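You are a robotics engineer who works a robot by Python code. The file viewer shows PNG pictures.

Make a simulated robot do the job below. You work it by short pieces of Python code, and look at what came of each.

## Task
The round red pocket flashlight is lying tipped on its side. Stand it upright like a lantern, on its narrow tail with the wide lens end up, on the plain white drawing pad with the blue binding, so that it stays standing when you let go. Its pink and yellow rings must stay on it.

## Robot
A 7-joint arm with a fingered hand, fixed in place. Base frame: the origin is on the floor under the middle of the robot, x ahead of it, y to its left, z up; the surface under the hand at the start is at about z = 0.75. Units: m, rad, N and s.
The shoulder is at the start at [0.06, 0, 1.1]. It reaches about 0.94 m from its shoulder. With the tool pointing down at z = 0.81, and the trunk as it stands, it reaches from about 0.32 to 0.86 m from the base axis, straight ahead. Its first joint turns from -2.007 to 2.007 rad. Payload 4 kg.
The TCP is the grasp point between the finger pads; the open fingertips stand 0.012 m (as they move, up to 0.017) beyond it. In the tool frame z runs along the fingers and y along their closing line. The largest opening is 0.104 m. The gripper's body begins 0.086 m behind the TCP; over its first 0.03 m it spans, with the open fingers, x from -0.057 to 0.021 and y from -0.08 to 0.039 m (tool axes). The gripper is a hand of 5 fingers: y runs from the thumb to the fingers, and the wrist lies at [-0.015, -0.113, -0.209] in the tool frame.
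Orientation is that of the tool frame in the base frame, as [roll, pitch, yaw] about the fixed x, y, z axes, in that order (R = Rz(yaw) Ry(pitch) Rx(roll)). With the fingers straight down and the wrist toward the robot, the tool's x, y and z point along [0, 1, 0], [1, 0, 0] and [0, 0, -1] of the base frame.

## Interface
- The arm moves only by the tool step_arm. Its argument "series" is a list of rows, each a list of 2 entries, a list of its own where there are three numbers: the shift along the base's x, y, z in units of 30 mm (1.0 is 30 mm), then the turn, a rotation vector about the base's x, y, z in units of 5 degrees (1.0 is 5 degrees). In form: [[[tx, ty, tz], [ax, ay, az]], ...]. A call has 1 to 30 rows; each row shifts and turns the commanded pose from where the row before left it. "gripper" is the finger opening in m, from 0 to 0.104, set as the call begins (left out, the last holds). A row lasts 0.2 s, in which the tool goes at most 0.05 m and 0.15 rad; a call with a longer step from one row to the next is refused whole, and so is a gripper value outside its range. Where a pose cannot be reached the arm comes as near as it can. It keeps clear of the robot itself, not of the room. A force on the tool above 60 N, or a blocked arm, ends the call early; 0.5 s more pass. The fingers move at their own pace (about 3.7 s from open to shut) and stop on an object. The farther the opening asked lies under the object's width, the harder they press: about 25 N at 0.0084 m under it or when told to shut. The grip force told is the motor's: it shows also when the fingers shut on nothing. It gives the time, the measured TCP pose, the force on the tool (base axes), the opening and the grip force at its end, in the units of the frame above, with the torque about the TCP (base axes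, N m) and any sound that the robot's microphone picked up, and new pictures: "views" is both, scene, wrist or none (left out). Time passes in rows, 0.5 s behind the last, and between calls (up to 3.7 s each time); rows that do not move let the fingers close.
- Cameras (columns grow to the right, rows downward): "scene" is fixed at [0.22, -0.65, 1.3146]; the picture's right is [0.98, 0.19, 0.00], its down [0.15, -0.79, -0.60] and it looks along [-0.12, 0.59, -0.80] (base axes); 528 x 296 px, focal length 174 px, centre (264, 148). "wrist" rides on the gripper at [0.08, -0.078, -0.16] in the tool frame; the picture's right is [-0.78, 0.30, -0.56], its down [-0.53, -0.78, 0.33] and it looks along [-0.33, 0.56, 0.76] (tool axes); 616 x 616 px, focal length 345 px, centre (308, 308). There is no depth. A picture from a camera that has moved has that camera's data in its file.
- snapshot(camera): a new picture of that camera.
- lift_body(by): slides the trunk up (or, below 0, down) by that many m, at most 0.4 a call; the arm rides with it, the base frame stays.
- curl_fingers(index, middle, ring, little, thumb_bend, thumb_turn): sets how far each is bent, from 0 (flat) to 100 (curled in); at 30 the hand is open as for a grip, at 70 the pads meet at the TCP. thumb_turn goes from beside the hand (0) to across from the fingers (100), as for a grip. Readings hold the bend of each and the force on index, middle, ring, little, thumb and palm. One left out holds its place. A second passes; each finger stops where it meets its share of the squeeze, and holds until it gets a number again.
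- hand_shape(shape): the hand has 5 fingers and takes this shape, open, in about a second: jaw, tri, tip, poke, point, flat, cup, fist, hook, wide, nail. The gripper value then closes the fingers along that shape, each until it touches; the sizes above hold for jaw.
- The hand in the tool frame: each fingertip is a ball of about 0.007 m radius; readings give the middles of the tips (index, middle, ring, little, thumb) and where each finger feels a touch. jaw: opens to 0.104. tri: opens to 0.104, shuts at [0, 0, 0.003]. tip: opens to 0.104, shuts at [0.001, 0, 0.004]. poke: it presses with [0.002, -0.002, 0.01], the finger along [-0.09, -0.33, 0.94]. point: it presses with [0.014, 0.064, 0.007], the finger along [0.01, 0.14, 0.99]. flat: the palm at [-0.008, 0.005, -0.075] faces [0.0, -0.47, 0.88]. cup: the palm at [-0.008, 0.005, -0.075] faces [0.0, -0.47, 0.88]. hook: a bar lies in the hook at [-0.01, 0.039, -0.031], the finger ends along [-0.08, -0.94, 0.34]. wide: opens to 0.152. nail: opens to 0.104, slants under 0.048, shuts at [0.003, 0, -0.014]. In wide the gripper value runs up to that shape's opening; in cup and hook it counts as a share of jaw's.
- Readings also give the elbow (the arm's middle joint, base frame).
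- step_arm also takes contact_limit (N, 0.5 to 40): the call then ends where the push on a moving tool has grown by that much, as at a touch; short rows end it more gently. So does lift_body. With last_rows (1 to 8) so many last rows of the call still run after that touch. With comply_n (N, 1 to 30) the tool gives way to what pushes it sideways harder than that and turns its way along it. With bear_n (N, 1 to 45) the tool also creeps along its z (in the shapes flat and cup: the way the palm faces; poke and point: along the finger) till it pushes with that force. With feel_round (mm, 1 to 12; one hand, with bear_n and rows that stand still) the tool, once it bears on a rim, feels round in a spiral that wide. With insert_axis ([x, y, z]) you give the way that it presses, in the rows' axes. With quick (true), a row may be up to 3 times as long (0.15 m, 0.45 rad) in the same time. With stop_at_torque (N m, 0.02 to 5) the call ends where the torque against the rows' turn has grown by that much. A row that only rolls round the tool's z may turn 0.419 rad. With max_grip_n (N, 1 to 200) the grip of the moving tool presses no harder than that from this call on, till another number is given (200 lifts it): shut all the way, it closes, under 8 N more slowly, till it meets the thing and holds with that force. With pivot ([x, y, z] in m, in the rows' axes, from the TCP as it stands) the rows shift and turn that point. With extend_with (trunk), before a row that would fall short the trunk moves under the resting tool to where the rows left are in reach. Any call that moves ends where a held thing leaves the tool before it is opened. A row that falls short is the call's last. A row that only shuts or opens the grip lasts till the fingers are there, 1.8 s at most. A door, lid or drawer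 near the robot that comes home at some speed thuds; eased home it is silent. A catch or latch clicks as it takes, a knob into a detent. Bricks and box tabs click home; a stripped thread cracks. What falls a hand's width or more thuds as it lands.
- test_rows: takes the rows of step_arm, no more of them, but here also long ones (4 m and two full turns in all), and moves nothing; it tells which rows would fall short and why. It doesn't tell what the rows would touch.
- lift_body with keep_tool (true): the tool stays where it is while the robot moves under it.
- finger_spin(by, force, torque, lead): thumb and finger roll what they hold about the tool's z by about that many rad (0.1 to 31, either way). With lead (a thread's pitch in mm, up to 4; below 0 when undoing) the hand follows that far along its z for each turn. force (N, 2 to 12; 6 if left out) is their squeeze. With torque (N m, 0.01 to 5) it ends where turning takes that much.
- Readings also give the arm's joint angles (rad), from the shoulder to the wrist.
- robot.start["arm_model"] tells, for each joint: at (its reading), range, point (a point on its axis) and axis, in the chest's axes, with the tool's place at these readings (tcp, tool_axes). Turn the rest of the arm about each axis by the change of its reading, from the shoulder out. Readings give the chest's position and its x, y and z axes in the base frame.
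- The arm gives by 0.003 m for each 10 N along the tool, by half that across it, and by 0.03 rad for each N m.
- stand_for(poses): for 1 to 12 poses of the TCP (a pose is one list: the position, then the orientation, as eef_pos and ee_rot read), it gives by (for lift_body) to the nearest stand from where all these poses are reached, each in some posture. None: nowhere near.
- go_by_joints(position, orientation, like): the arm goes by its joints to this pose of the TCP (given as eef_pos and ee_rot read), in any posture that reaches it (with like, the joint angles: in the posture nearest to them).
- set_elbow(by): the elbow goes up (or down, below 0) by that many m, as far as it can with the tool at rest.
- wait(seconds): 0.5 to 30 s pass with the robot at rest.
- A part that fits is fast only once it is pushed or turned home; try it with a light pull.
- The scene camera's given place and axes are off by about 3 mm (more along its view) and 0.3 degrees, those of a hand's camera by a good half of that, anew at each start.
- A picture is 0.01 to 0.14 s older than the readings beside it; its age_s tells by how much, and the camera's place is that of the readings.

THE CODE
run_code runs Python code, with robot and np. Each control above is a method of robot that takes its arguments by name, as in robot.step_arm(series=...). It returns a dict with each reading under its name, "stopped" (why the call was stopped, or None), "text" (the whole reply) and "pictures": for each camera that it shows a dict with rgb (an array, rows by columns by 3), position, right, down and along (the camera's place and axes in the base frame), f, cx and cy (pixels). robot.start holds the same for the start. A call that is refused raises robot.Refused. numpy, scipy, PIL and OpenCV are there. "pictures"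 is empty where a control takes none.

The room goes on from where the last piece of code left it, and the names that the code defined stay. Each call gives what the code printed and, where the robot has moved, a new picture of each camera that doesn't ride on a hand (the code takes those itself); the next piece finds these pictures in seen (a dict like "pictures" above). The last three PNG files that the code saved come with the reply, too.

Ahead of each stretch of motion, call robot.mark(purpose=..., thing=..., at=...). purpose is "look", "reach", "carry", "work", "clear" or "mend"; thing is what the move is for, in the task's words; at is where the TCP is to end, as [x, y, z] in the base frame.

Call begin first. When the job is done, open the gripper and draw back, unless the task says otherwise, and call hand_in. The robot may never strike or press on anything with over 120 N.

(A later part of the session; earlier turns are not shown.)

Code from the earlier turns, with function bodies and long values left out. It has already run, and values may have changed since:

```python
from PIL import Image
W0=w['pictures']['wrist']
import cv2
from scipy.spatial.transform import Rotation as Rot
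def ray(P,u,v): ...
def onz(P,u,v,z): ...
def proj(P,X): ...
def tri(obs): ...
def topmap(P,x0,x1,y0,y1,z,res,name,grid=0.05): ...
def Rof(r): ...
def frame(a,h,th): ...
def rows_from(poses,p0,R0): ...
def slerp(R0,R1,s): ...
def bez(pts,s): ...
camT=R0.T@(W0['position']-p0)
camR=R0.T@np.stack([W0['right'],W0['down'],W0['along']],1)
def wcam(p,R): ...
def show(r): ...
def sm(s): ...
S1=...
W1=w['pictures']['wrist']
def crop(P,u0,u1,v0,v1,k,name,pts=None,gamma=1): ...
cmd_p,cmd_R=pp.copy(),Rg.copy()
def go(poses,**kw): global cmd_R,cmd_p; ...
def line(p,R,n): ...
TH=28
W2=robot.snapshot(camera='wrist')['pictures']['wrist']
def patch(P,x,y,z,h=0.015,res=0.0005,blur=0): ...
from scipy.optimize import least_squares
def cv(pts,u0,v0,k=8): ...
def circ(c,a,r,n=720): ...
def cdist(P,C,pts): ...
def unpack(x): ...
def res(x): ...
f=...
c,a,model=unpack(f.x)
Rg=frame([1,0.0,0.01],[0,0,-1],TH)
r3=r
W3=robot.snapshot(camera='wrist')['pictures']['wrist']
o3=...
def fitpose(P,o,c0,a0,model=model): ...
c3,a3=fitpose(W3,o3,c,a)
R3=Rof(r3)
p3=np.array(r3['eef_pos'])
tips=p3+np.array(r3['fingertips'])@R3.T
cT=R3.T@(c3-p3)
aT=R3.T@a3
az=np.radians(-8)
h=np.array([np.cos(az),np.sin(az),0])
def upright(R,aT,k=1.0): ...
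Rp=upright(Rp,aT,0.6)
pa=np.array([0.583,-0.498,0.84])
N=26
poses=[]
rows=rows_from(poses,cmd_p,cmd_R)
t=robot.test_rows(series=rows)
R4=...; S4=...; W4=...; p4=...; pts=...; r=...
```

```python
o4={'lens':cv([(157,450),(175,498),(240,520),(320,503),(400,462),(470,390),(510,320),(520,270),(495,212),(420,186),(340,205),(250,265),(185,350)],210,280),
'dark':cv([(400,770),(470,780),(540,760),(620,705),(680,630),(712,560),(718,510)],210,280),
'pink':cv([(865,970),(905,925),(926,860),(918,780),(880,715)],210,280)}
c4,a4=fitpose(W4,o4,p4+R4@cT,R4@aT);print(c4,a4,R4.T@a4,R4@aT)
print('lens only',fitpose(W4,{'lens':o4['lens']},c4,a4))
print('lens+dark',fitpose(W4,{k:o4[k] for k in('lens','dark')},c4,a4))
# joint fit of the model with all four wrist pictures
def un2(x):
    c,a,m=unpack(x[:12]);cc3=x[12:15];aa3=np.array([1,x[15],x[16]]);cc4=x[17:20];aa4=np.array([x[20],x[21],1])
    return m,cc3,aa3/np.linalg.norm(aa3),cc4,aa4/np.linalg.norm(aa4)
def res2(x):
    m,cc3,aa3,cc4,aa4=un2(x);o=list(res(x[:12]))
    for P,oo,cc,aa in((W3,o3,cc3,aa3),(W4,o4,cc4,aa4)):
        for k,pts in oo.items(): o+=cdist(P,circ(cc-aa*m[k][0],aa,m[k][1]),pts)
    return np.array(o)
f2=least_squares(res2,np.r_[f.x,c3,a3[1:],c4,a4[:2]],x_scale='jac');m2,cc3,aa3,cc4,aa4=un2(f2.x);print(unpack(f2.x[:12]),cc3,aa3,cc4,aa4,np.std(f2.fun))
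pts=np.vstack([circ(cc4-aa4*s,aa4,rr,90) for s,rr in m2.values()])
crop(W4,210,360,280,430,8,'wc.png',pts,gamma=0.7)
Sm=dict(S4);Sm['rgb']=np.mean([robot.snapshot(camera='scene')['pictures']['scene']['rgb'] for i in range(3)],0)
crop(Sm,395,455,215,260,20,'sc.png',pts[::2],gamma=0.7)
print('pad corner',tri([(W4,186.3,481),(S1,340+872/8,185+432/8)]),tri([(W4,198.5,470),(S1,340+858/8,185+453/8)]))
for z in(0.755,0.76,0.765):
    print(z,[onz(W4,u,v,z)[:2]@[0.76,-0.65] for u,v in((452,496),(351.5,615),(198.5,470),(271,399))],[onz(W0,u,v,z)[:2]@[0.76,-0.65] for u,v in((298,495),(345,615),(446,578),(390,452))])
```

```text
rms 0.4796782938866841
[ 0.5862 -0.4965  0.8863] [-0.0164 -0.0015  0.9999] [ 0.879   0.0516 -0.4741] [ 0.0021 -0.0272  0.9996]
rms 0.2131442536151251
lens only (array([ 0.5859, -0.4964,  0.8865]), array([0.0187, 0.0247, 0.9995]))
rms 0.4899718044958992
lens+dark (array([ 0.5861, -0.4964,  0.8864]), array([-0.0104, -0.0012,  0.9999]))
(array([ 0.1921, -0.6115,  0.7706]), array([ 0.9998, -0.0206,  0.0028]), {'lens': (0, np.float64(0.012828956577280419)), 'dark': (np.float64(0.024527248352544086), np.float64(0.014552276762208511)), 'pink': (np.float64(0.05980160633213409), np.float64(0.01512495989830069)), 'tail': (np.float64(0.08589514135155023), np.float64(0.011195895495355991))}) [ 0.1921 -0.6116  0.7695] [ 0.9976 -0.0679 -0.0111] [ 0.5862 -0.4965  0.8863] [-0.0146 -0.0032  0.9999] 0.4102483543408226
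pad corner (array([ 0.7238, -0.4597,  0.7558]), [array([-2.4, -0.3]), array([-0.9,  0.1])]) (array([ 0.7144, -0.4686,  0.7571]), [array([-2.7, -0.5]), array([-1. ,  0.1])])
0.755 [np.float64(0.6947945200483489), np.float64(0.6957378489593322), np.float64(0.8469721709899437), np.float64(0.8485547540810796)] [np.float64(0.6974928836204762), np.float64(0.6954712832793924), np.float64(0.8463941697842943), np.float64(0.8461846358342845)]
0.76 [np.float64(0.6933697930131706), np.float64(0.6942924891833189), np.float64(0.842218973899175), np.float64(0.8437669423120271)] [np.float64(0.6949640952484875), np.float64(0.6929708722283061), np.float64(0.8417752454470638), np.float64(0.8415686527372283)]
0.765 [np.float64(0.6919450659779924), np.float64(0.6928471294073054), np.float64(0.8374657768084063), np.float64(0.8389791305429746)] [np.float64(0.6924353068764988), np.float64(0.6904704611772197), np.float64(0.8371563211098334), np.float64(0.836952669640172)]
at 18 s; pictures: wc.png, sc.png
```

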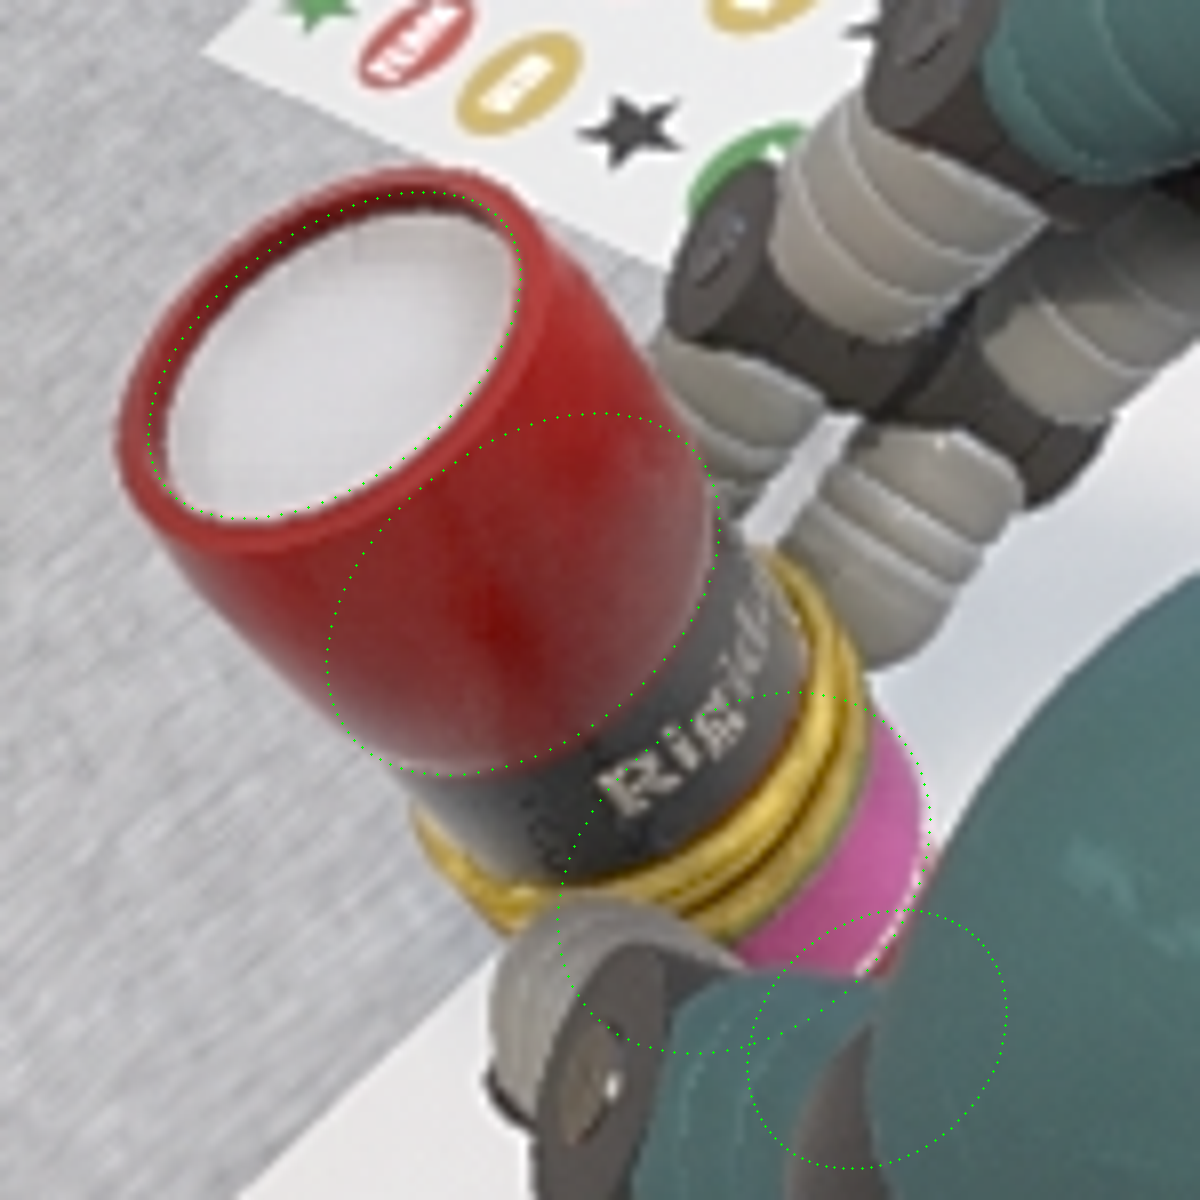

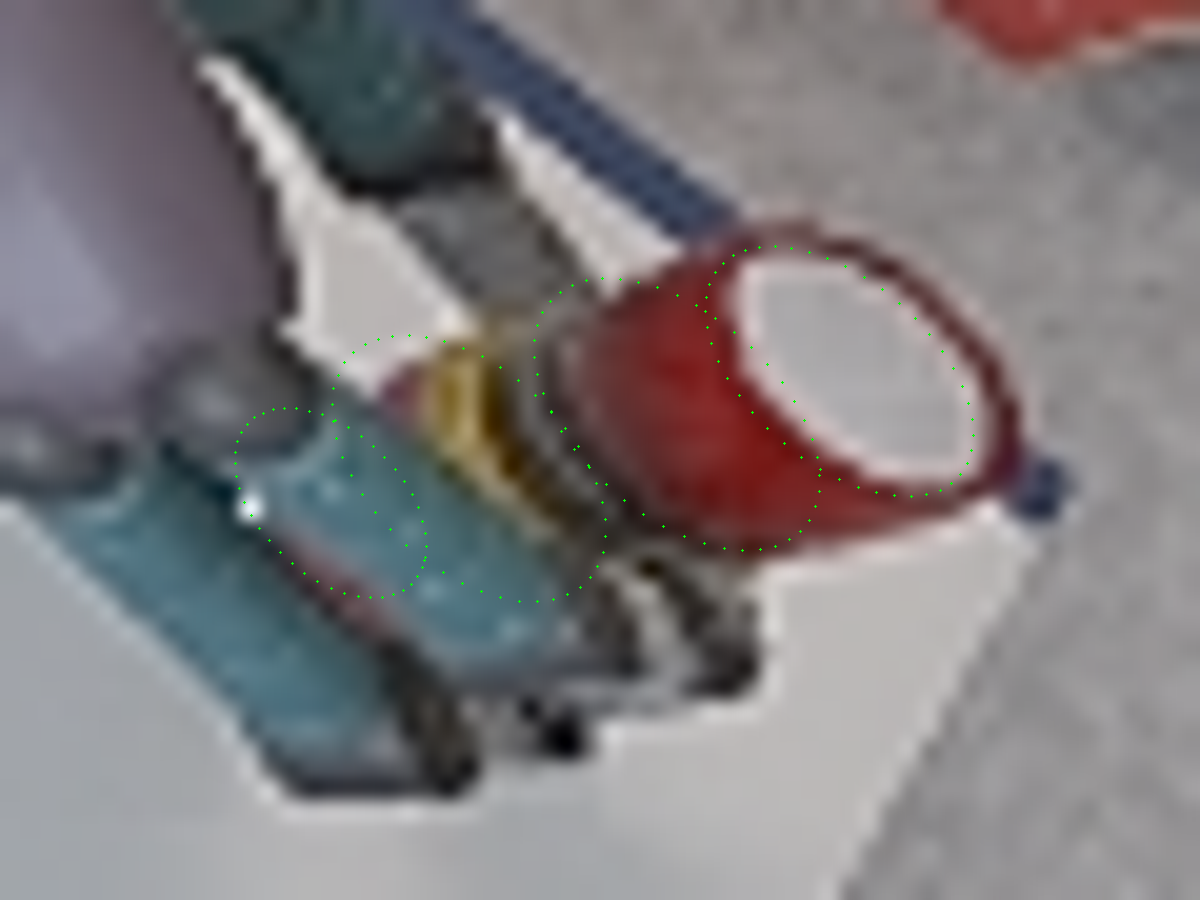

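```python
Wm=dict(W4);Wm['rgb']=np.mean([robot.snapshot(camera='wrist')['pictures']['wrist']['rgb'] for i in range(3)],0)
crop(Wm,220,285,296,356,18,'wc.png',gamma=0.6)
# rectified views: virtual cameras aimed at the flashlight with the true vertical up
def rectify(P,ctr,hw,hh,res,name):
    d=ctr-P['position'];d/=np.linalg.norm(d);e1=np.cross(d,[0,0,1]);e1/=np.linalg.norm(e1);e2=np.cross(d,e1)
    U,V=np.meshgrid(np.arange(-hw,hw,res),np.arange(-hh,hh,res))
    uv=proj(P,ctr+U[...,None]*e1+V[...,None]*e2).astype(np.float32)-0.5
    im=cv2.remap(np.ascontiguousarray(P['rgb']).astype(np.float32),uv[...,0],uv[...,1],cv2.INTER_CUBIC)
    im=(255*(np.clip(im,0,255)/255)**0.7).astype(np.uint8)
    for k in range(0,im.shape[1],50): im[::6,k]=(0,255,0)
    Image.fromarray(im).save(name);print(name,e1,d)
rectify(Sm,c4-[0,0,0.04],0.04,0.05,0.0001,'rs.png')
rectify(Wm,c4-[0,0,0.03],0.04,0.05,0.0001,'rw.png')
```

```text
rs.png [ 0.3867 -0.9222  0.    ] [ 0.5964  0.2501 -0.7627]
rw.png [-0.7085 -0.7057  0.    ] [ 0.5205 -0.5225 -0.6754]
at 18 s; pictures: wc.png, rs.png, rw.png
```

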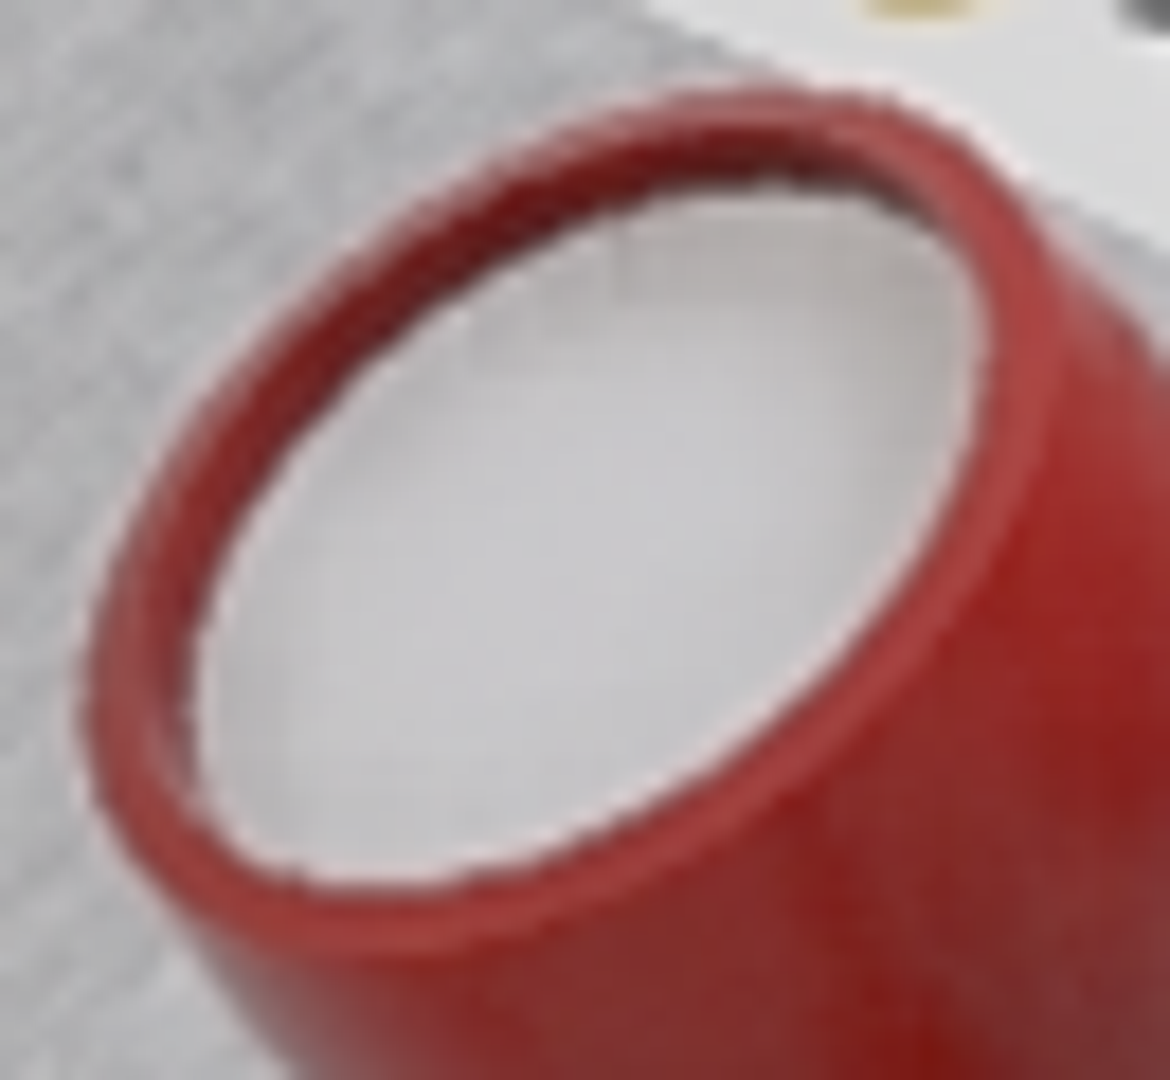

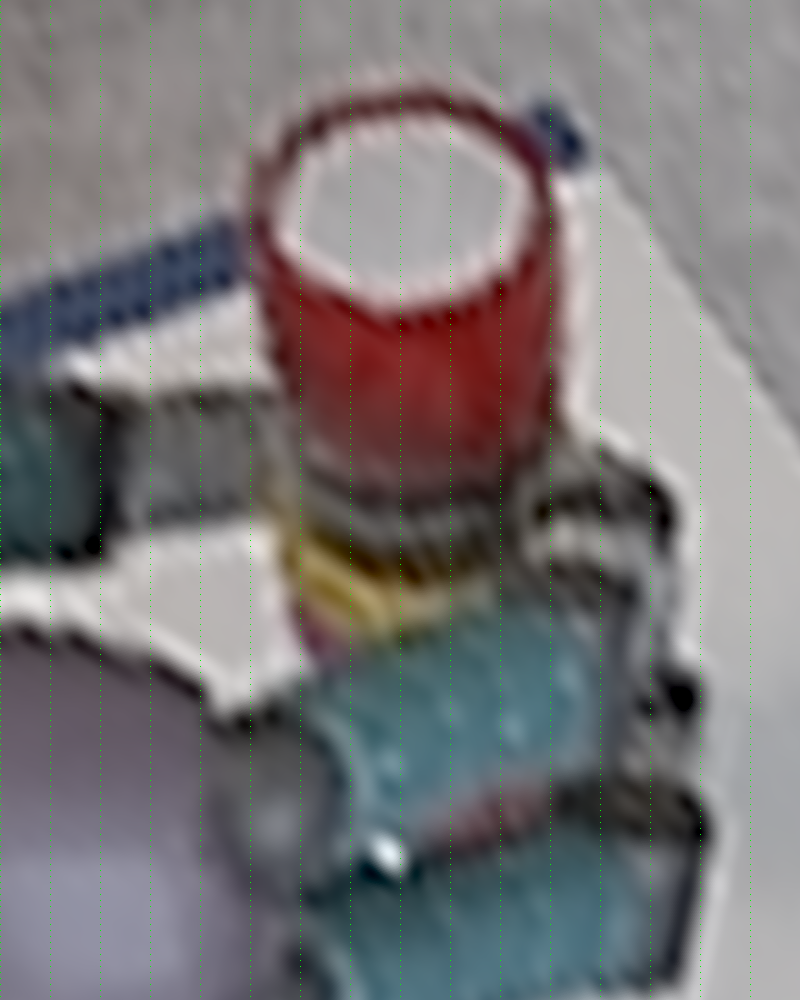

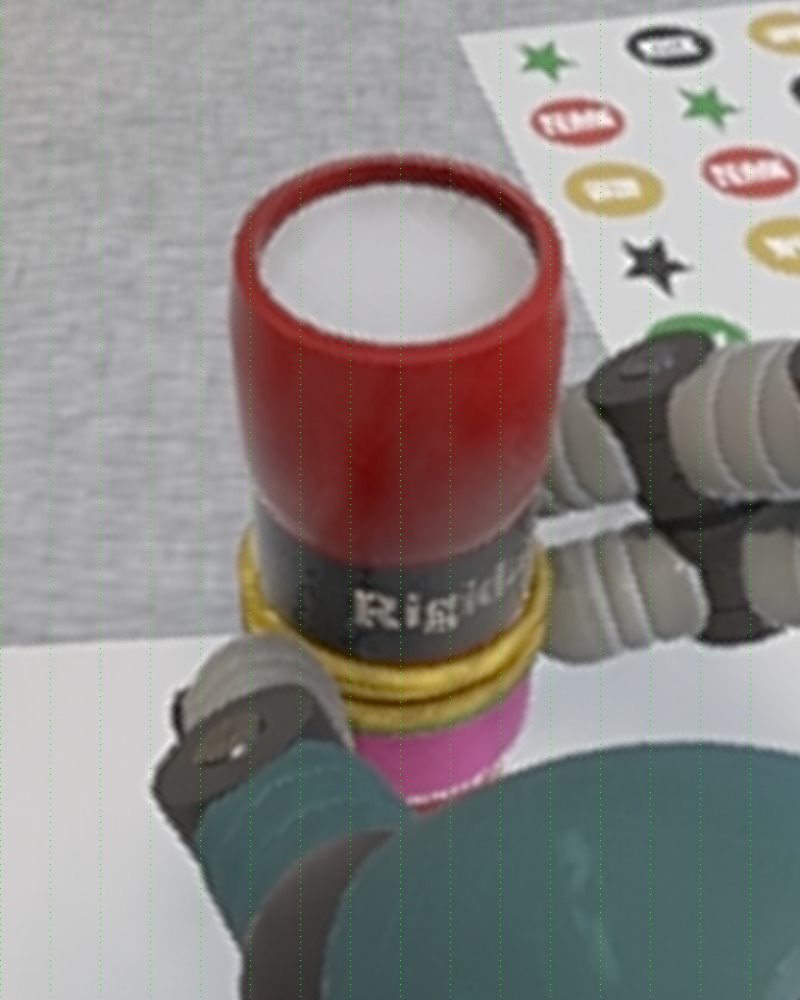

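```python
a4=np.array([-0.040,0.032,1]);a4/=np.linalg.norm(a4)
Rf=upright(R4,R4.T@a4)@R4.T@cmd_R
pb=np.array([0.584,-0.499,0.811])
poses=[(cmd_p+(pb-cmd_p)*s,slerp(cmd_R,Rf,s)) for s in(0.14,0.31,0.48,0.65,0.80,0.92,1.0)]+[(pb-[0,0,0.0012*i],Rf) for i in range(1,16)]
robot.mark(purpose='carry',thing='red pocket flashlight',at=[0.583,-0.498,0.803])
r=go(poses,contact_limit=2.5,views='wrist');print(r['text']);r5=r
W5=robot.snapshot(camera='wrist')['pictures']['wrist'];S5=robot.snapshot(camera='scene')['pictures']['scene']
R5=Rof(r);p5=np.array(r['eef_pos']);c5=p5+R5@R4.T@(c4-p4);print(c5,R5@R4.T@a4)
Image.fromarray(W5['rgb']).resize((1232,1232),Image.LANCZOS).save('w.png')
rectify(S5,c5-[0,0,0.04],0.04,0.05,0.0001,'rs.png')
rectify(W5,c5-[0,0,0.03],0.04,0.05,0.0001,'rw.png')
```

```text
time: 22.1
eef_pos: [0.5823, -0.4985, 0.8053]
ee_rot: [3.094, -1.045, -0.099]
contact_force: [0.0, -0.2, 0.9]
moment: [-0.01, 0.03, 0.02]
width: 0.0247
grip_force: 11.8
shape: tri
bend: [61.0, 61.0, 100.0, 100.0, 60.0, 100.0]
finger forces: [8.0, 2.7, 0.0, 0.0, 9.6, 0.0]
fingertips: [[0.009, 0.018, 0.0041], [-0.0087, 0.019, 0.0038], [-0.0246, -0.0041, -0.0648], [-0.0368, -0.0058, -0.0701], [0.0019, -0.0204, 0.003]]
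touch: [[0.0071, 0.0152, 0.0042], [-0.0064, 0.0139, 0.0053], -, -, [0.0005, -0.0148, 0.0033]]
joint angles: [1.208, 1.401, 0.625, 1.381, 0.084, -0.724, 0.508]
elbow: [0.1855, -0.3234, 1.1566]
joints allow a turn about the tool's z of: [0.698, -5.411]
trunk travel left (down, up): [-0.68, 0.31]
chest position: [0.0014, -0.0017, 1.0993]
chest axes: [[1.0, 0.0, -0.0011], [0.0, 1.0, 0.0011], [0.0011, -0.0011, 1.0]]
heard: click
stopped in row 17: the force on the tool changed by as much as was asked; the commanded pose now lies on the row's line, as far along as the tool got
[ 0.5894 -0.4996  0.8493] [0.0029 0.0017 1.    ]
rs.png [ 0.3771 -0.9262  0.    ] [ 0.5738  0.2336 -0.785 ]
rw.png [-0.7206 -0.6934  0.    ] [ 0.4905 -0.5097 -0.7069]
at 22 s; pictures: scene, w.png, rs.png, rw.png
```

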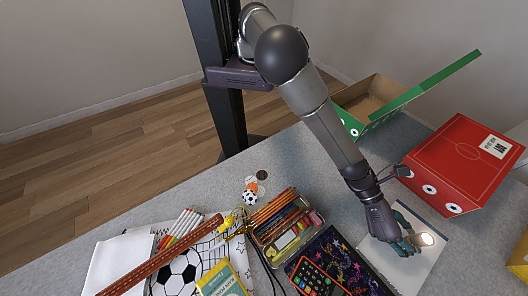

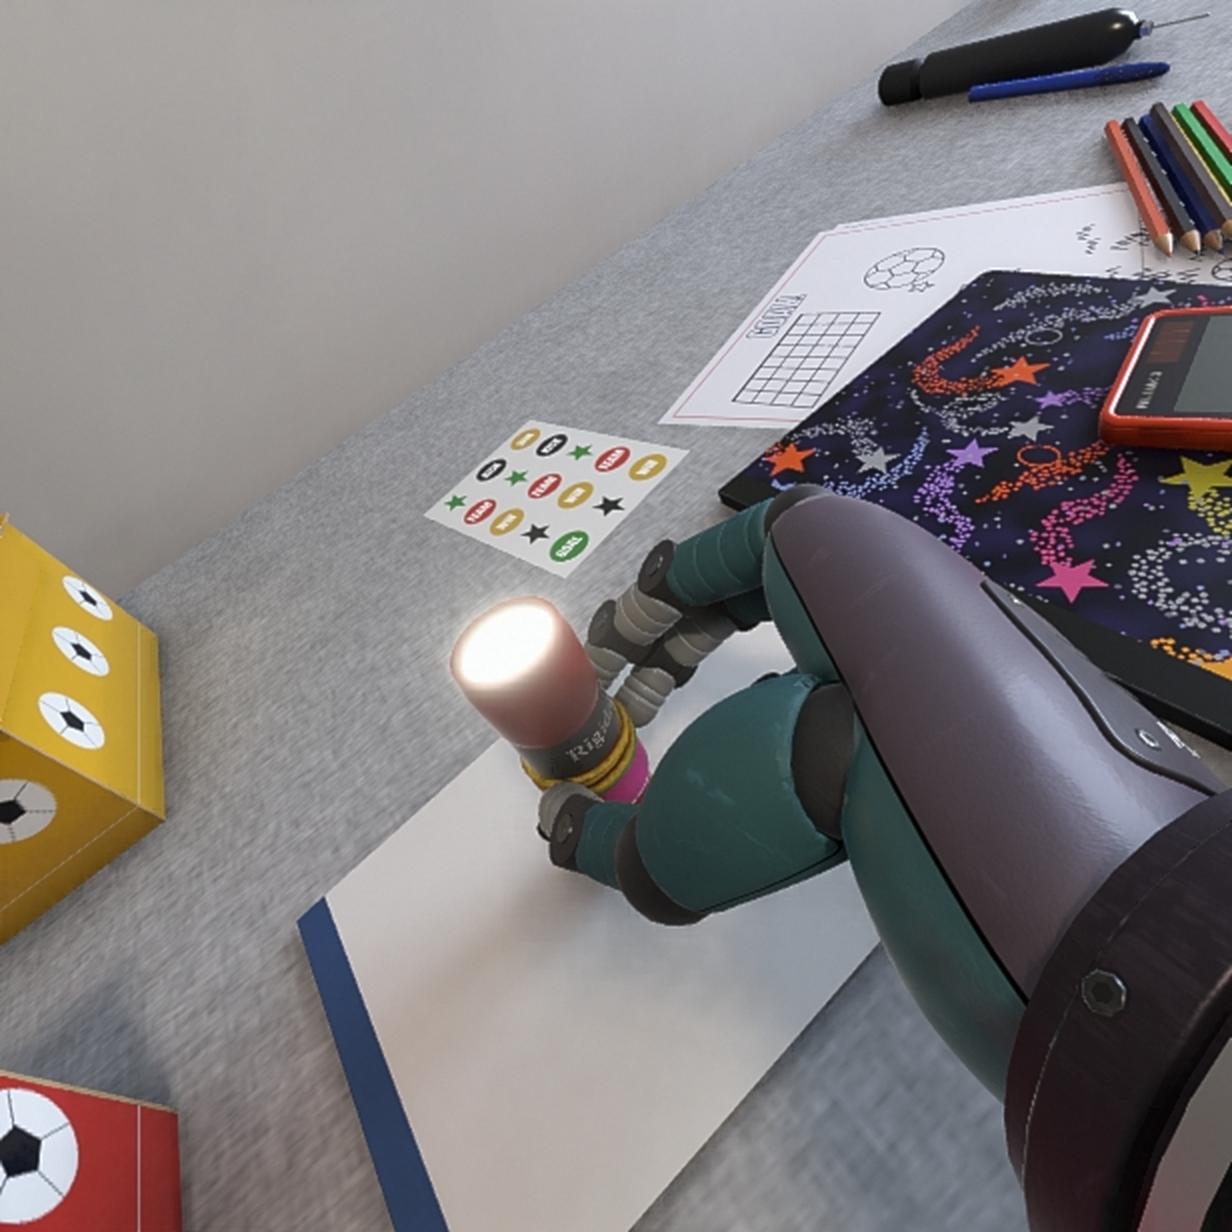

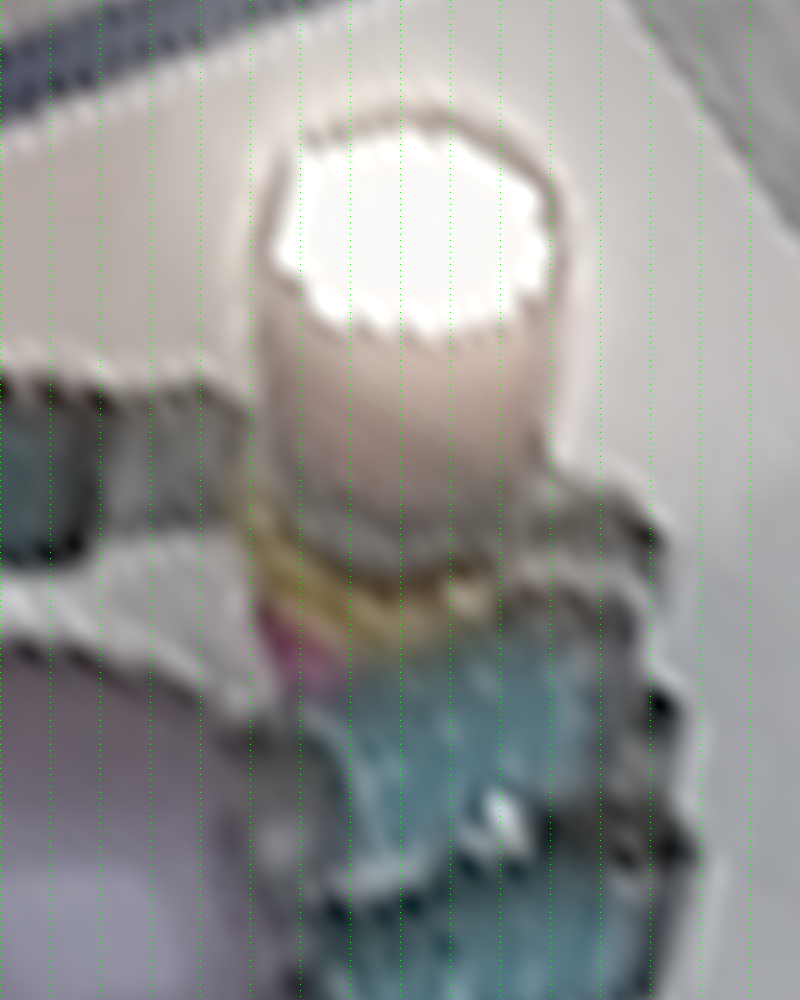

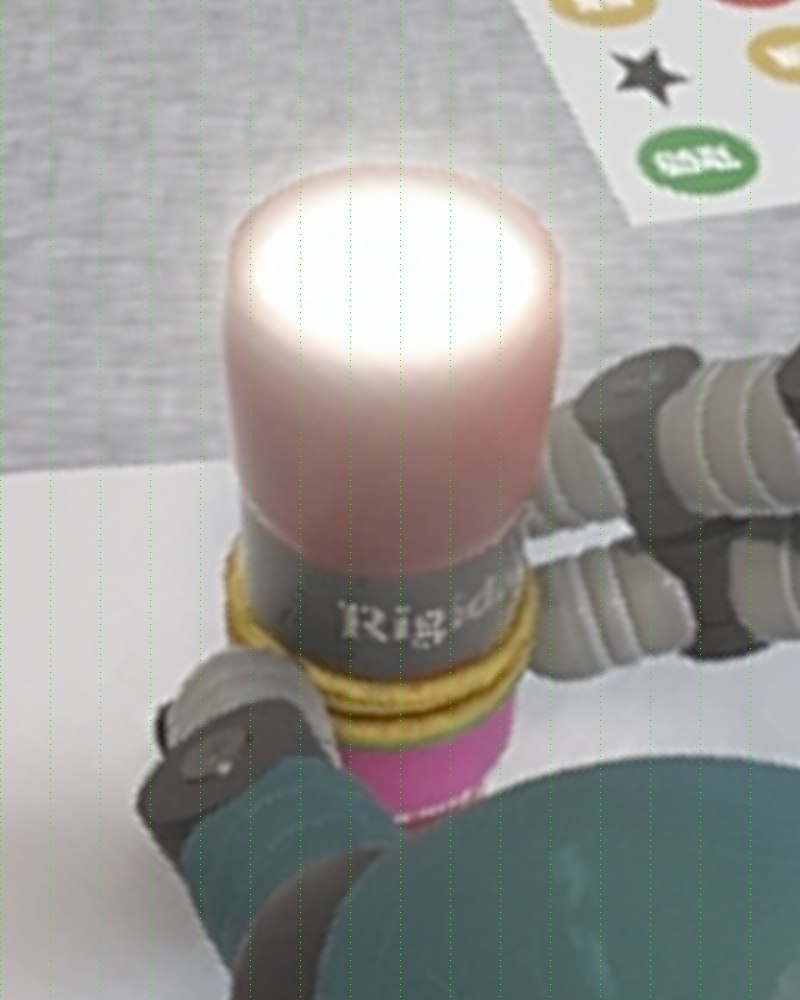

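```python
robot.mark(purpose='mend',thing='red pocket flashlight',at=[0.5823,-0.4985,0.806])
r=robot.wait(seconds=1.0);print(r['text'])
def lit():
    W=robot.snapshot(camera='wrist')['pictures']['wrist'];return W,W['rgb'][318:328,248:258].mean(),W['rgb'][348:356,268:276].mean((0,1))
W,l,col=lit();print(l,col,W4['rgb'][318:328,248:258].mean(),W4['rgb'][348:356,268:276].mean((0,1)))
for nm,x,y,hh in [('sticker',0.69,-0.64,0.015),('carpet',0.74,-0.50,0.015),('carpet',0.74,-0.56,0.02)]:
    out=[]
    for z in np.arange(0.74,0.77,0.0005):
        A=patch(W4,x,y,z,hh);B=patch(W5,x,y,z,hh);out.append((float(np.corrcoef(A.ravel(),B.ravel())[0,1]),round(z,4)))
    print(nm,max(out))
print(tri([(W4,186.3,481),(W5,148.5,460.3)]),tri([(W4,198.5,470),(W5,162.7,448)]))
```

```text
time: 23.1
eef_pos: [0.582, -0.4972, 0.8058]
ee_rot: [3.094, -1.045, -0.099]
contact_force: [0.8, -0.5, 0.9]
mean force: [0.11, -0.27, 1.26]
moment: [-0.02, 0.01, 0.0]
width: 0.0247
grip_force: 12.5
shape: tri
bend: [61.0, 61.0, 100.0, 100.0, 60.0, 100.0]
finger forces: [8.0, 3.2, 0.1, 0.1, 9.3, 0.0]
fingertips: [[0.009, 0.018, 0.0041], [-0.0087, 0.019, 0.0038], [-0.0246, -0.0041, -0.0648], [-0.0368, -0.0058, -0.0701], [0.0019, -0.0204, 0.003]]
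touch: [[0.0068, 0.0144, 0.0047], [-0.0076, 0.0141, 0.0056], -, -, [0.0014, -0.0147, 0.0036]]
joint angles: [1.206, 1.401, 0.625, 1.382, 0.086, -0.728, 0.506]
elbow: [0.1799, -0.3233, 1.1596]
trunk travel left (down, up): [-0.68, 0.31]
chest position: [0.0014, -0.0017, 1.0994]
chest axes: [[1.0, 0.0, -0.0011], [0.0, 1.0, 0.0012], [0.0011, -0.0012, 1.0]]
254.58333333333334 [109.2812  77.875   71.3594] 200.99 [89.5625 13.5    11.8281]
sticker (0.24350372001129833, np.float64(0.758))
carpet (0.4119812189046083, np.float64(0.753))
carpet (0.40252117546235877, np.float64(0.7525))
(array([ 0.7048, -0.4547,  0.7716]), [array([-0.3,  0.9]), array([ 0.4, -1. ])]) (array([ 0.6989, -0.4639,  0.7696]), [array([-0.3,  0.7]), array([ 0.3, -0.7])])
at 23 s; pictures: scene
```

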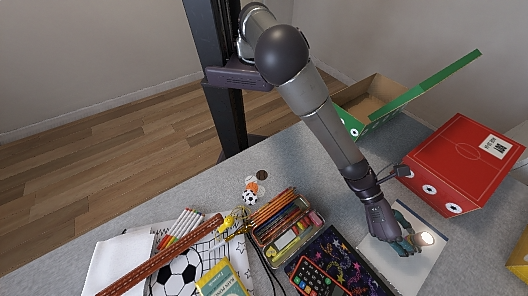

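```python
robot.mark(purpose='mend',thing='red pocket flashlight',at=[0.582,-0.498,0.809])
def dz(ds,still=0,R=None):
    ps=[];p=cmd_p.copy()
    for i,d in enumerate(ds):
        p=p+[0,0,d];ps.append((p,cmd_R if R is None else slerp(cmd_R,R,min(1,(i+1)/2))))
    return ps+[ps[-1]]*still
r=go(dz([0.0015,0.0015],5));print(r['text']);r6=r
W6,l,col=lit();print(l,col)
S6=robot.snapshot(camera='scene')['pictures']['scene']
def cof(r): return np.array(r['eef_pos'])+Rof(r)@R4.T@(c4-p4)
rectify(S6,cof(r)-[0,0,0.04],0.04,0.05,0.0001,'rs.png')
rectify(W6,cof(r)-[0,0,0.03],0.04,0.05,0.0001,'rw.png')
```

```text
time: 24.5
eef_pos: [0.5811, -0.4971, 0.8053]
ee_rot: [3.1, -1.045, -0.103]
contact_force: [0.2, -1.0, -0.9]
mean force: [0.03, -0.42, 0.01]
moment: [0.03, 0.0, 0.05]
width: 0.0247
grip_force: 12.0
shape: tri
bend: [61.0, 61.0, 100.0, 100.0, 60.0, 100.0]
finger forces: [7.4, 3.2, 0.0, 0.0, 9.6, 0.1]
fingertips: [[0.009, 0.018, 0.0041], [-0.0087, 0.019, 0.0038], [-0.0246, -0.0041, -0.0648], [-0.0368, -0.0058, -0.0701], [-0.0002, -0.0197, 0.0026]]
touch: [[0.0063, 0.0149, 0.004], [-0.0069, 0.0144, 0.0056], -, -, [0.0007, -0.0155, 0.0027]]
joint angles: [1.208, 1.395, 0.625, 1.388, 0.087, -0.726, 0.506]
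elbow: [0.1839, -0.32, 1.1621]
joints allow a turn about the tool's z of: [0.698, -5.411]
trunk travel left (down, up): [-0.68, 0.31]
chest position: [0.0015, -0.0017, 1.0993]
chest axes: [[1.0, 0.0, -0.0012], [0.0, 1.0, 0.0012], [0.0012, -0.0012, 1.0]]
254.70333333333335 [117.4531  85.4219  78.375 ]
rs.png [ 0.3809 -0.9246  0.    ] [ 0.5722  0.2358 -0.7855]
rw.png [-0.7194 -0.6946  0.    ] [ 0.4819 -0.4992 -0.7201]
at 25 s; pictures: scene, rs.png, rw.png
```

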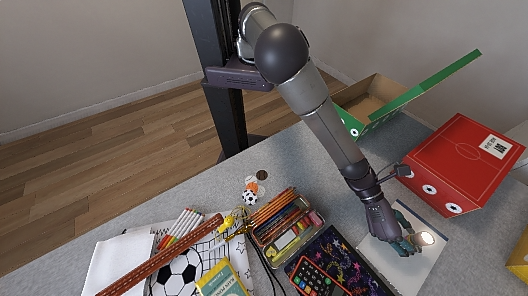

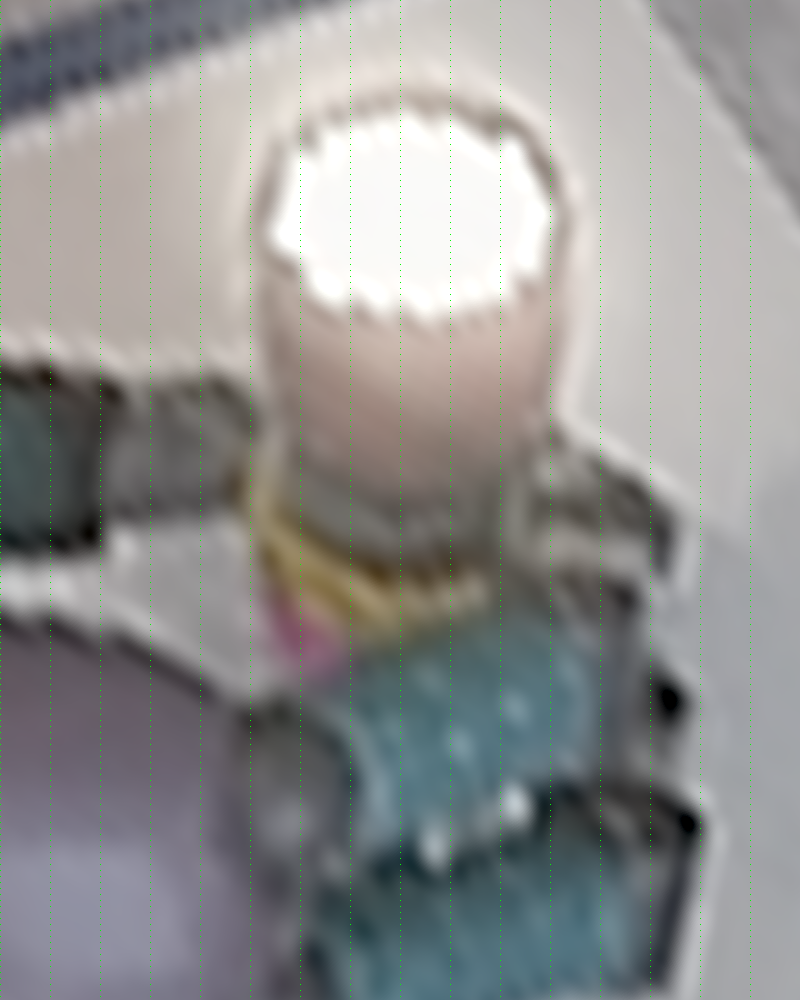

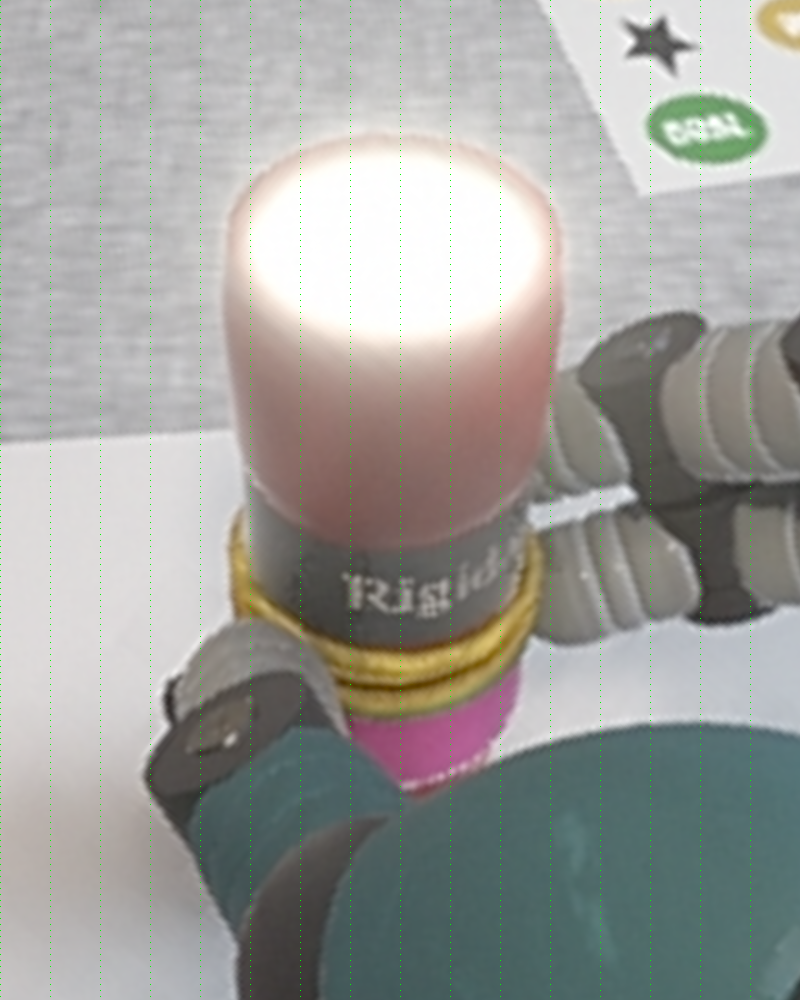

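```python
def tcp_of(W):
    M=np.stack([W['right'],W['down'],W['along']],1);R=M@camR.T;return W['position']-R@camT,Rot.from_matrix(R).as_euler('xyz')
for nm,X in(('W1',W1),('W2',W2),('W3',W3),('W4',W4),('W5',W5),('W5b',W),('W6',W6)):print(nm,X['position'],tcp_of(X))
print(camT)
def relpose(A,B,z=0.755):
    ga=cv2.cvtColor(np.ascontiguousarray(A['rgb']),cv2.COLOR_RGB2GRAY);gb=cv2.cvtColor(np.ascontiguousarray(B['rgb']),cv2.COLOR_RGB2GRAY)
    m=np.zeros_like(ga)
    for poly in([(215,255),(265,208),(345,222),(283,288)],[(335,208),(400,118),(540,95),(480,135),(400,208)],[(95,310),(190,250),(205,330),(220,370),(140,450),(155,470),(170,540),(110,530),(30,480),(95,420)],[(385,600),(445,490),(495,550),(490,610)]):
        cv2.fillPoly(m,[np.array(poly)],255)
    p=cv2.goodFeaturesToTrack(ga,400,0.001,5,mask=m)
    hp=lambda g:np.clip(128+2*(g.astype(np.float32)-cv2.GaussianBlur(g.astype(np.float32),(0,0),6)),0,255).astype(np.uint8)
    q,st,e=cv2.calcOpticalFlowPyrLK(hp(ga),hp(gb),p,None,winSize=(21,21),maxLevel=2)
    p=p[st[:,0]==1,0]+.5;q=q[st[:,0]==1,0]+.5
    X=np.array([onz(A,u,v,z) for u,v in p]);t0=tcp_of(A)[0]
    def cam(x):
        Q=Rot.from_rotvec(x[3:]).as_matrix();return dict(position=t0+x[:3]+Q@(A['position']-t0),right=Q@A['right'],down=Q@A['down'],along=Q@A['along'],f=A['f'],cx=308,cy=308)
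    ff=least_squares(lambda x:(proj(cam(x),X)-q).ravel(),np.zeros(6),loss='cauchy',f_scale=0.3)
    return ff.x,np.median(abs(ff.fun)),len(p)
print(relpose(W5,W),relpose(W5,W6))
```

```text
W1 [ 0.3008 -0.5254  0.9955] (array([ 0.1725, -0.6083,  0.8713]), array([3.1415, 0.3518, 0.039 ]))
W2 [ 0.2985 -0.5296  0.9194] (array([ 0.1531, -0.6108,  0.8143]), array([-3.1367,  0.4909,  0.0283]))
W3 [ 0.2929 -0.5311  0.8804] (array([ 0.147 , -0.6098,  0.7742]), array([-3.1412,  0.4817,  0.0069]))
W4 [ 0.4881 -0.398   0.9836] (array([ 0.5816, -0.4966,  0.8412]), array([ 3.0384, -1.088 , -0.0474]))
W5 [ 0.4965 -0.4031  0.9531] (array([ 0.5838, -0.4968,  0.8035]), array([ 3.0995, -1.042 , -0.0998]))
W5b [ 0.4966 -0.4026  0.9539] (array([ 0.5838, -0.4967,  0.8045]), array([ 3.0966, -1.0424, -0.0989]))
W6 [ 0.4967 -0.4036  0.9559] (array([ 0.5838, -0.4974,  0.8063]), array([ 3.0995, -1.0417, -0.1008]))
[ 0.0806 -0.0778 -0.1619]
(array([ 0.0005,  0.0009,  0.    , -0.0007,  0.0002, -0.0004]), np.float64(0.025126670919831895), 400) (array([0.0001, 0.0009, 0.0017, 0.0005, 0.    , 0.0001]), np.float64(0.025190600287587017), 400)
at 25 s; pictures: none, as the robot has not moved
```

```python
robot.mark(purpose='mend',thing='red pocket flashlight',at=[0.583,-0.497,0.803])
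Rc=Rot.from_rotvec([-0.02,0,0]).as_matrix()@cmd_R
r=go(dz([-0.0012]*7,0,Rc),contact_limit=2.5);print(r['text']);r7=r
W7,l,col=lit();print(l,col,relpose(W5,W7))
S7=robot.snapshot(camera='scene')['pictures']['scene']
rectify(S7,cof(r)-[0,0,0.04],0.04,0.05,0.0001,'rs.png')
rectify(W7,cof(r)-[0,0,0.03],0.04,0.05,0.0001,'rw.png')
```

```text
time: 26.1
eef_pos: [0.5808, -0.497, 0.804]
ee_rot: [3.065, -1.048, -0.073]
contact_force: [0.6, -0.7, 1.1]
moment: [0.02, -0.02, -0.01]
width: 0.0247
grip_force: 12.2
shape: tri
bend: [61.0, 61.0, 100.0, 100.0, 60.0, 100.0]
finger forces: [8.0, 3.0, 0.1, 0.0, 9.7, 0.0]
fingertips: [[0.009, 0.018, 0.0041], [-0.0087, 0.019, 0.0038], [-0.0246, -0.0041, -0.0648], [-0.0368, -0.0058, -0.0701], [-0.0002, -0.0197, 0.0026]]
touch: [[0.0082, 0.0156, 0.0043], [-0.0071, 0.0144, 0.0061], -, -, [0.0002, -0.0153, 0.0028]]
joint angles: [1.204, 1.407, 0.621, 1.381, 0.072, -0.745, 0.511]
elbow: [0.1866, -0.319, 1.1572]
joints allow a turn about the tool's z of: [3.84, -5.411]
trunk travel left (down, up): [-0.68, 0.31]
chest position: [0.0013, -0.0016, 1.0993]
chest axes: [[1.0, 0.0, -0.001], [0.0, 1.0, 0.0011], [0.001, -0.0011, 1.0]]
heard: pop, click
stopped in row 6: the force on the tool changed by as much as was asked; the commanded pose now lies on the row's line, as far along as the tool got
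186.39666666666668 [79.5156 10.3125  9.0938] (array([ 0.0003,  0.0007, -0.0005, -0.0173, -0.0026, -0.0005]), np.float64(0.035663097304421854), 400)
rs.png [ 0.3831 -0.9237  0.    ] [ 0.5708  0.2367 -0.7862]
rw.png [-0.7258 -0.6879  0.    ] [ 0.4857 -0.5125 -0.7081]
at 26 s; pictures: scene, rs.png, rw.png
```

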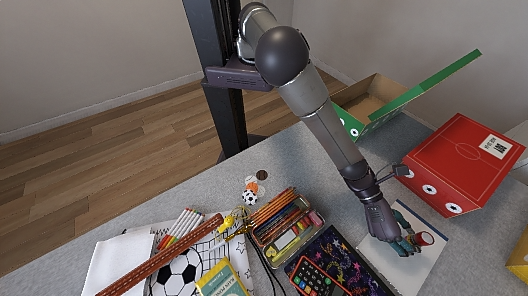

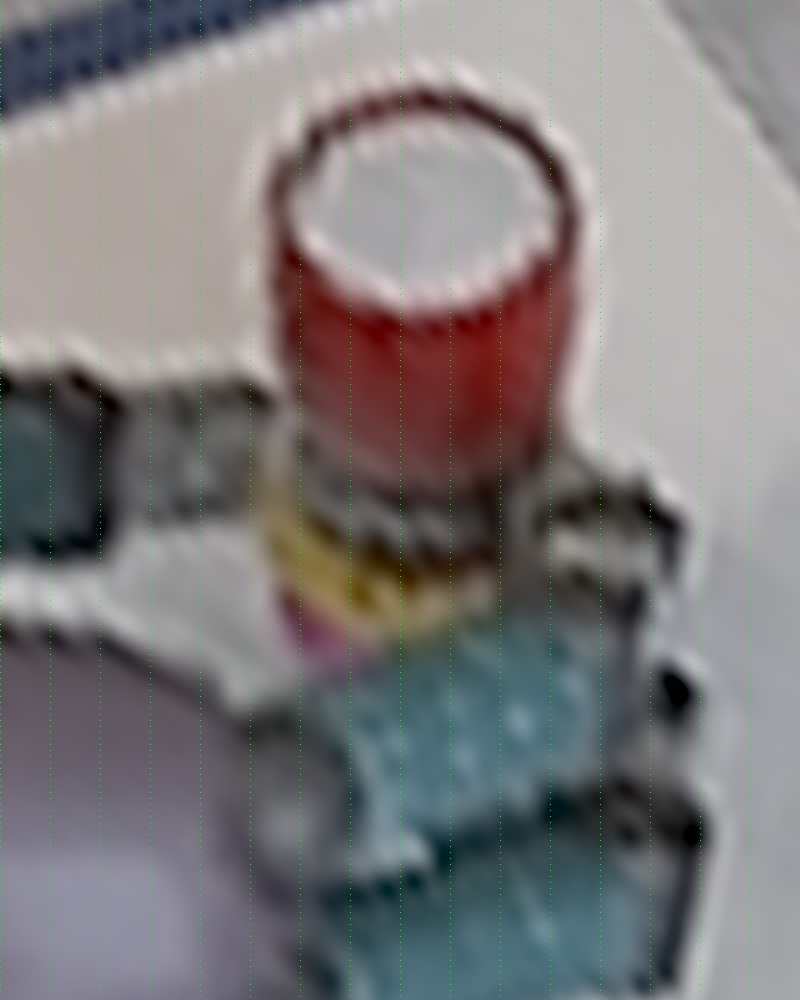

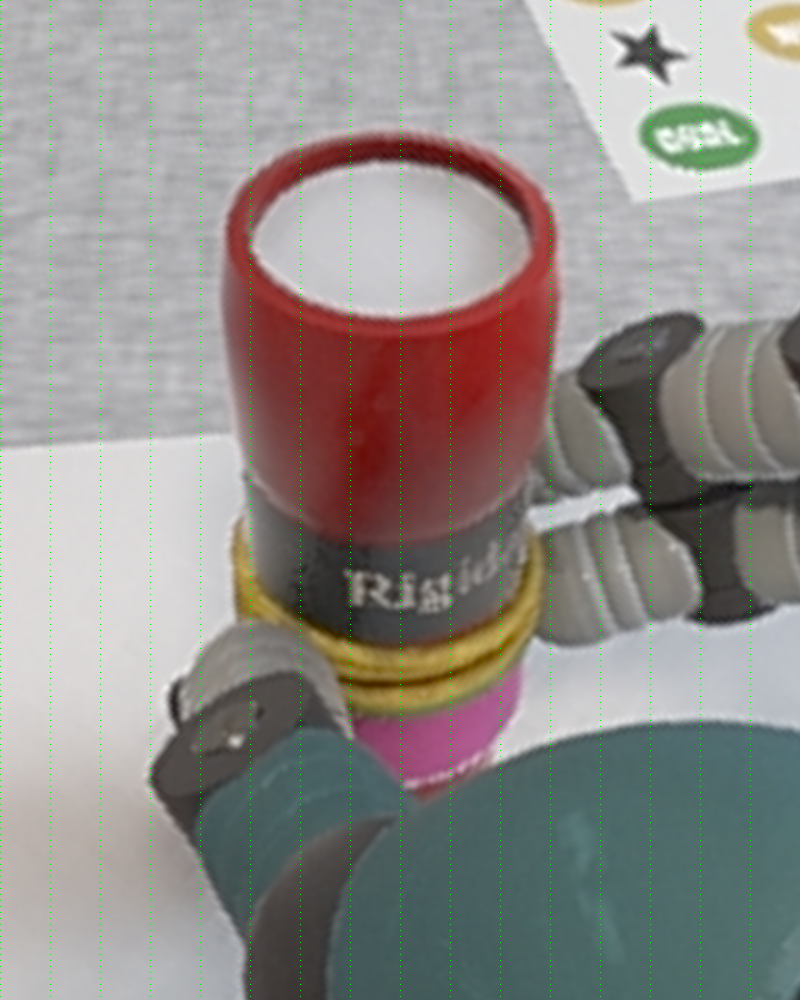

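```python
robot.mark(purpose='clear',thing='red pocket flashlight',at=[0.582,-0.497,0.804])
r=go([(cmd_p,cmd_R)]*4,gripper=0.06);print(r['text']);r8=r
W8,l,col=lit();print(l,col)
S8=robot.snapshot(camera='scene')['pictures']['scene']
rectify(S8,cof(r)-[0,0,0.04],0.05,0.05,0.0001,'rs.png')
rectify(W8,cof(r)-[0,0,0.03],0.05,0.05,0.0001,'rw.png')
```

```text
time: 27.9
eef_pos: [0.5811, -0.497, 0.804]
ee_rot: [3.065, -1.048, -0.073]
contact_force: [-0.3, 0.5, -0.4]
mean force: [0.13, 0.15, 0.49]
moment: [-0.01, 0.0, 0.0]
width: 0.0595
grip_force: 0.0
shape: tri
bend: [47.0, 47.0, 95.0, 96.0, 47.0, 100.0]
finger forces: [0.0, 0.0, 0.1, 0.0, 0.0, 0.0]
fingertips: [[0.0087, 0.0373, 0.0035], [-0.0097, 0.0367, 0.004], [-0.0253, -0.0071, -0.0565], [-0.0363, -0.0083, -0.0619], [0.0004, -0.0378, 0.0024]]
joint angles: [1.204, 1.407, 0.621, 1.381, 0.072, -0.747, 0.511]
elbow: [0.1866, -0.319, 1.1572]
joints allow a turn about the tool's z of: [3.84, -5.411]
trunk travel left (down, up): [-0.68, 0.31]
chest position: [0.0015, -0.0017, 1.0994]
chest axes: [[1.0, 0.0, -0.0012], [0.0, 1.0, 0.0012], [0.0012, -0.0012, 1.0]]
176.42666666666668 [79.5156 19.0625 18.4375]
rs.png [ 0.3829 -0.9238  0.    ] [ 0.5711  0.2367 -0.786 ]
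rw.png [-0.7262 -0.6875  0.    ] [ 0.4856 -0.5129 -0.7079]
at 28 s; pictures: scene, rs.png, rw.png
```

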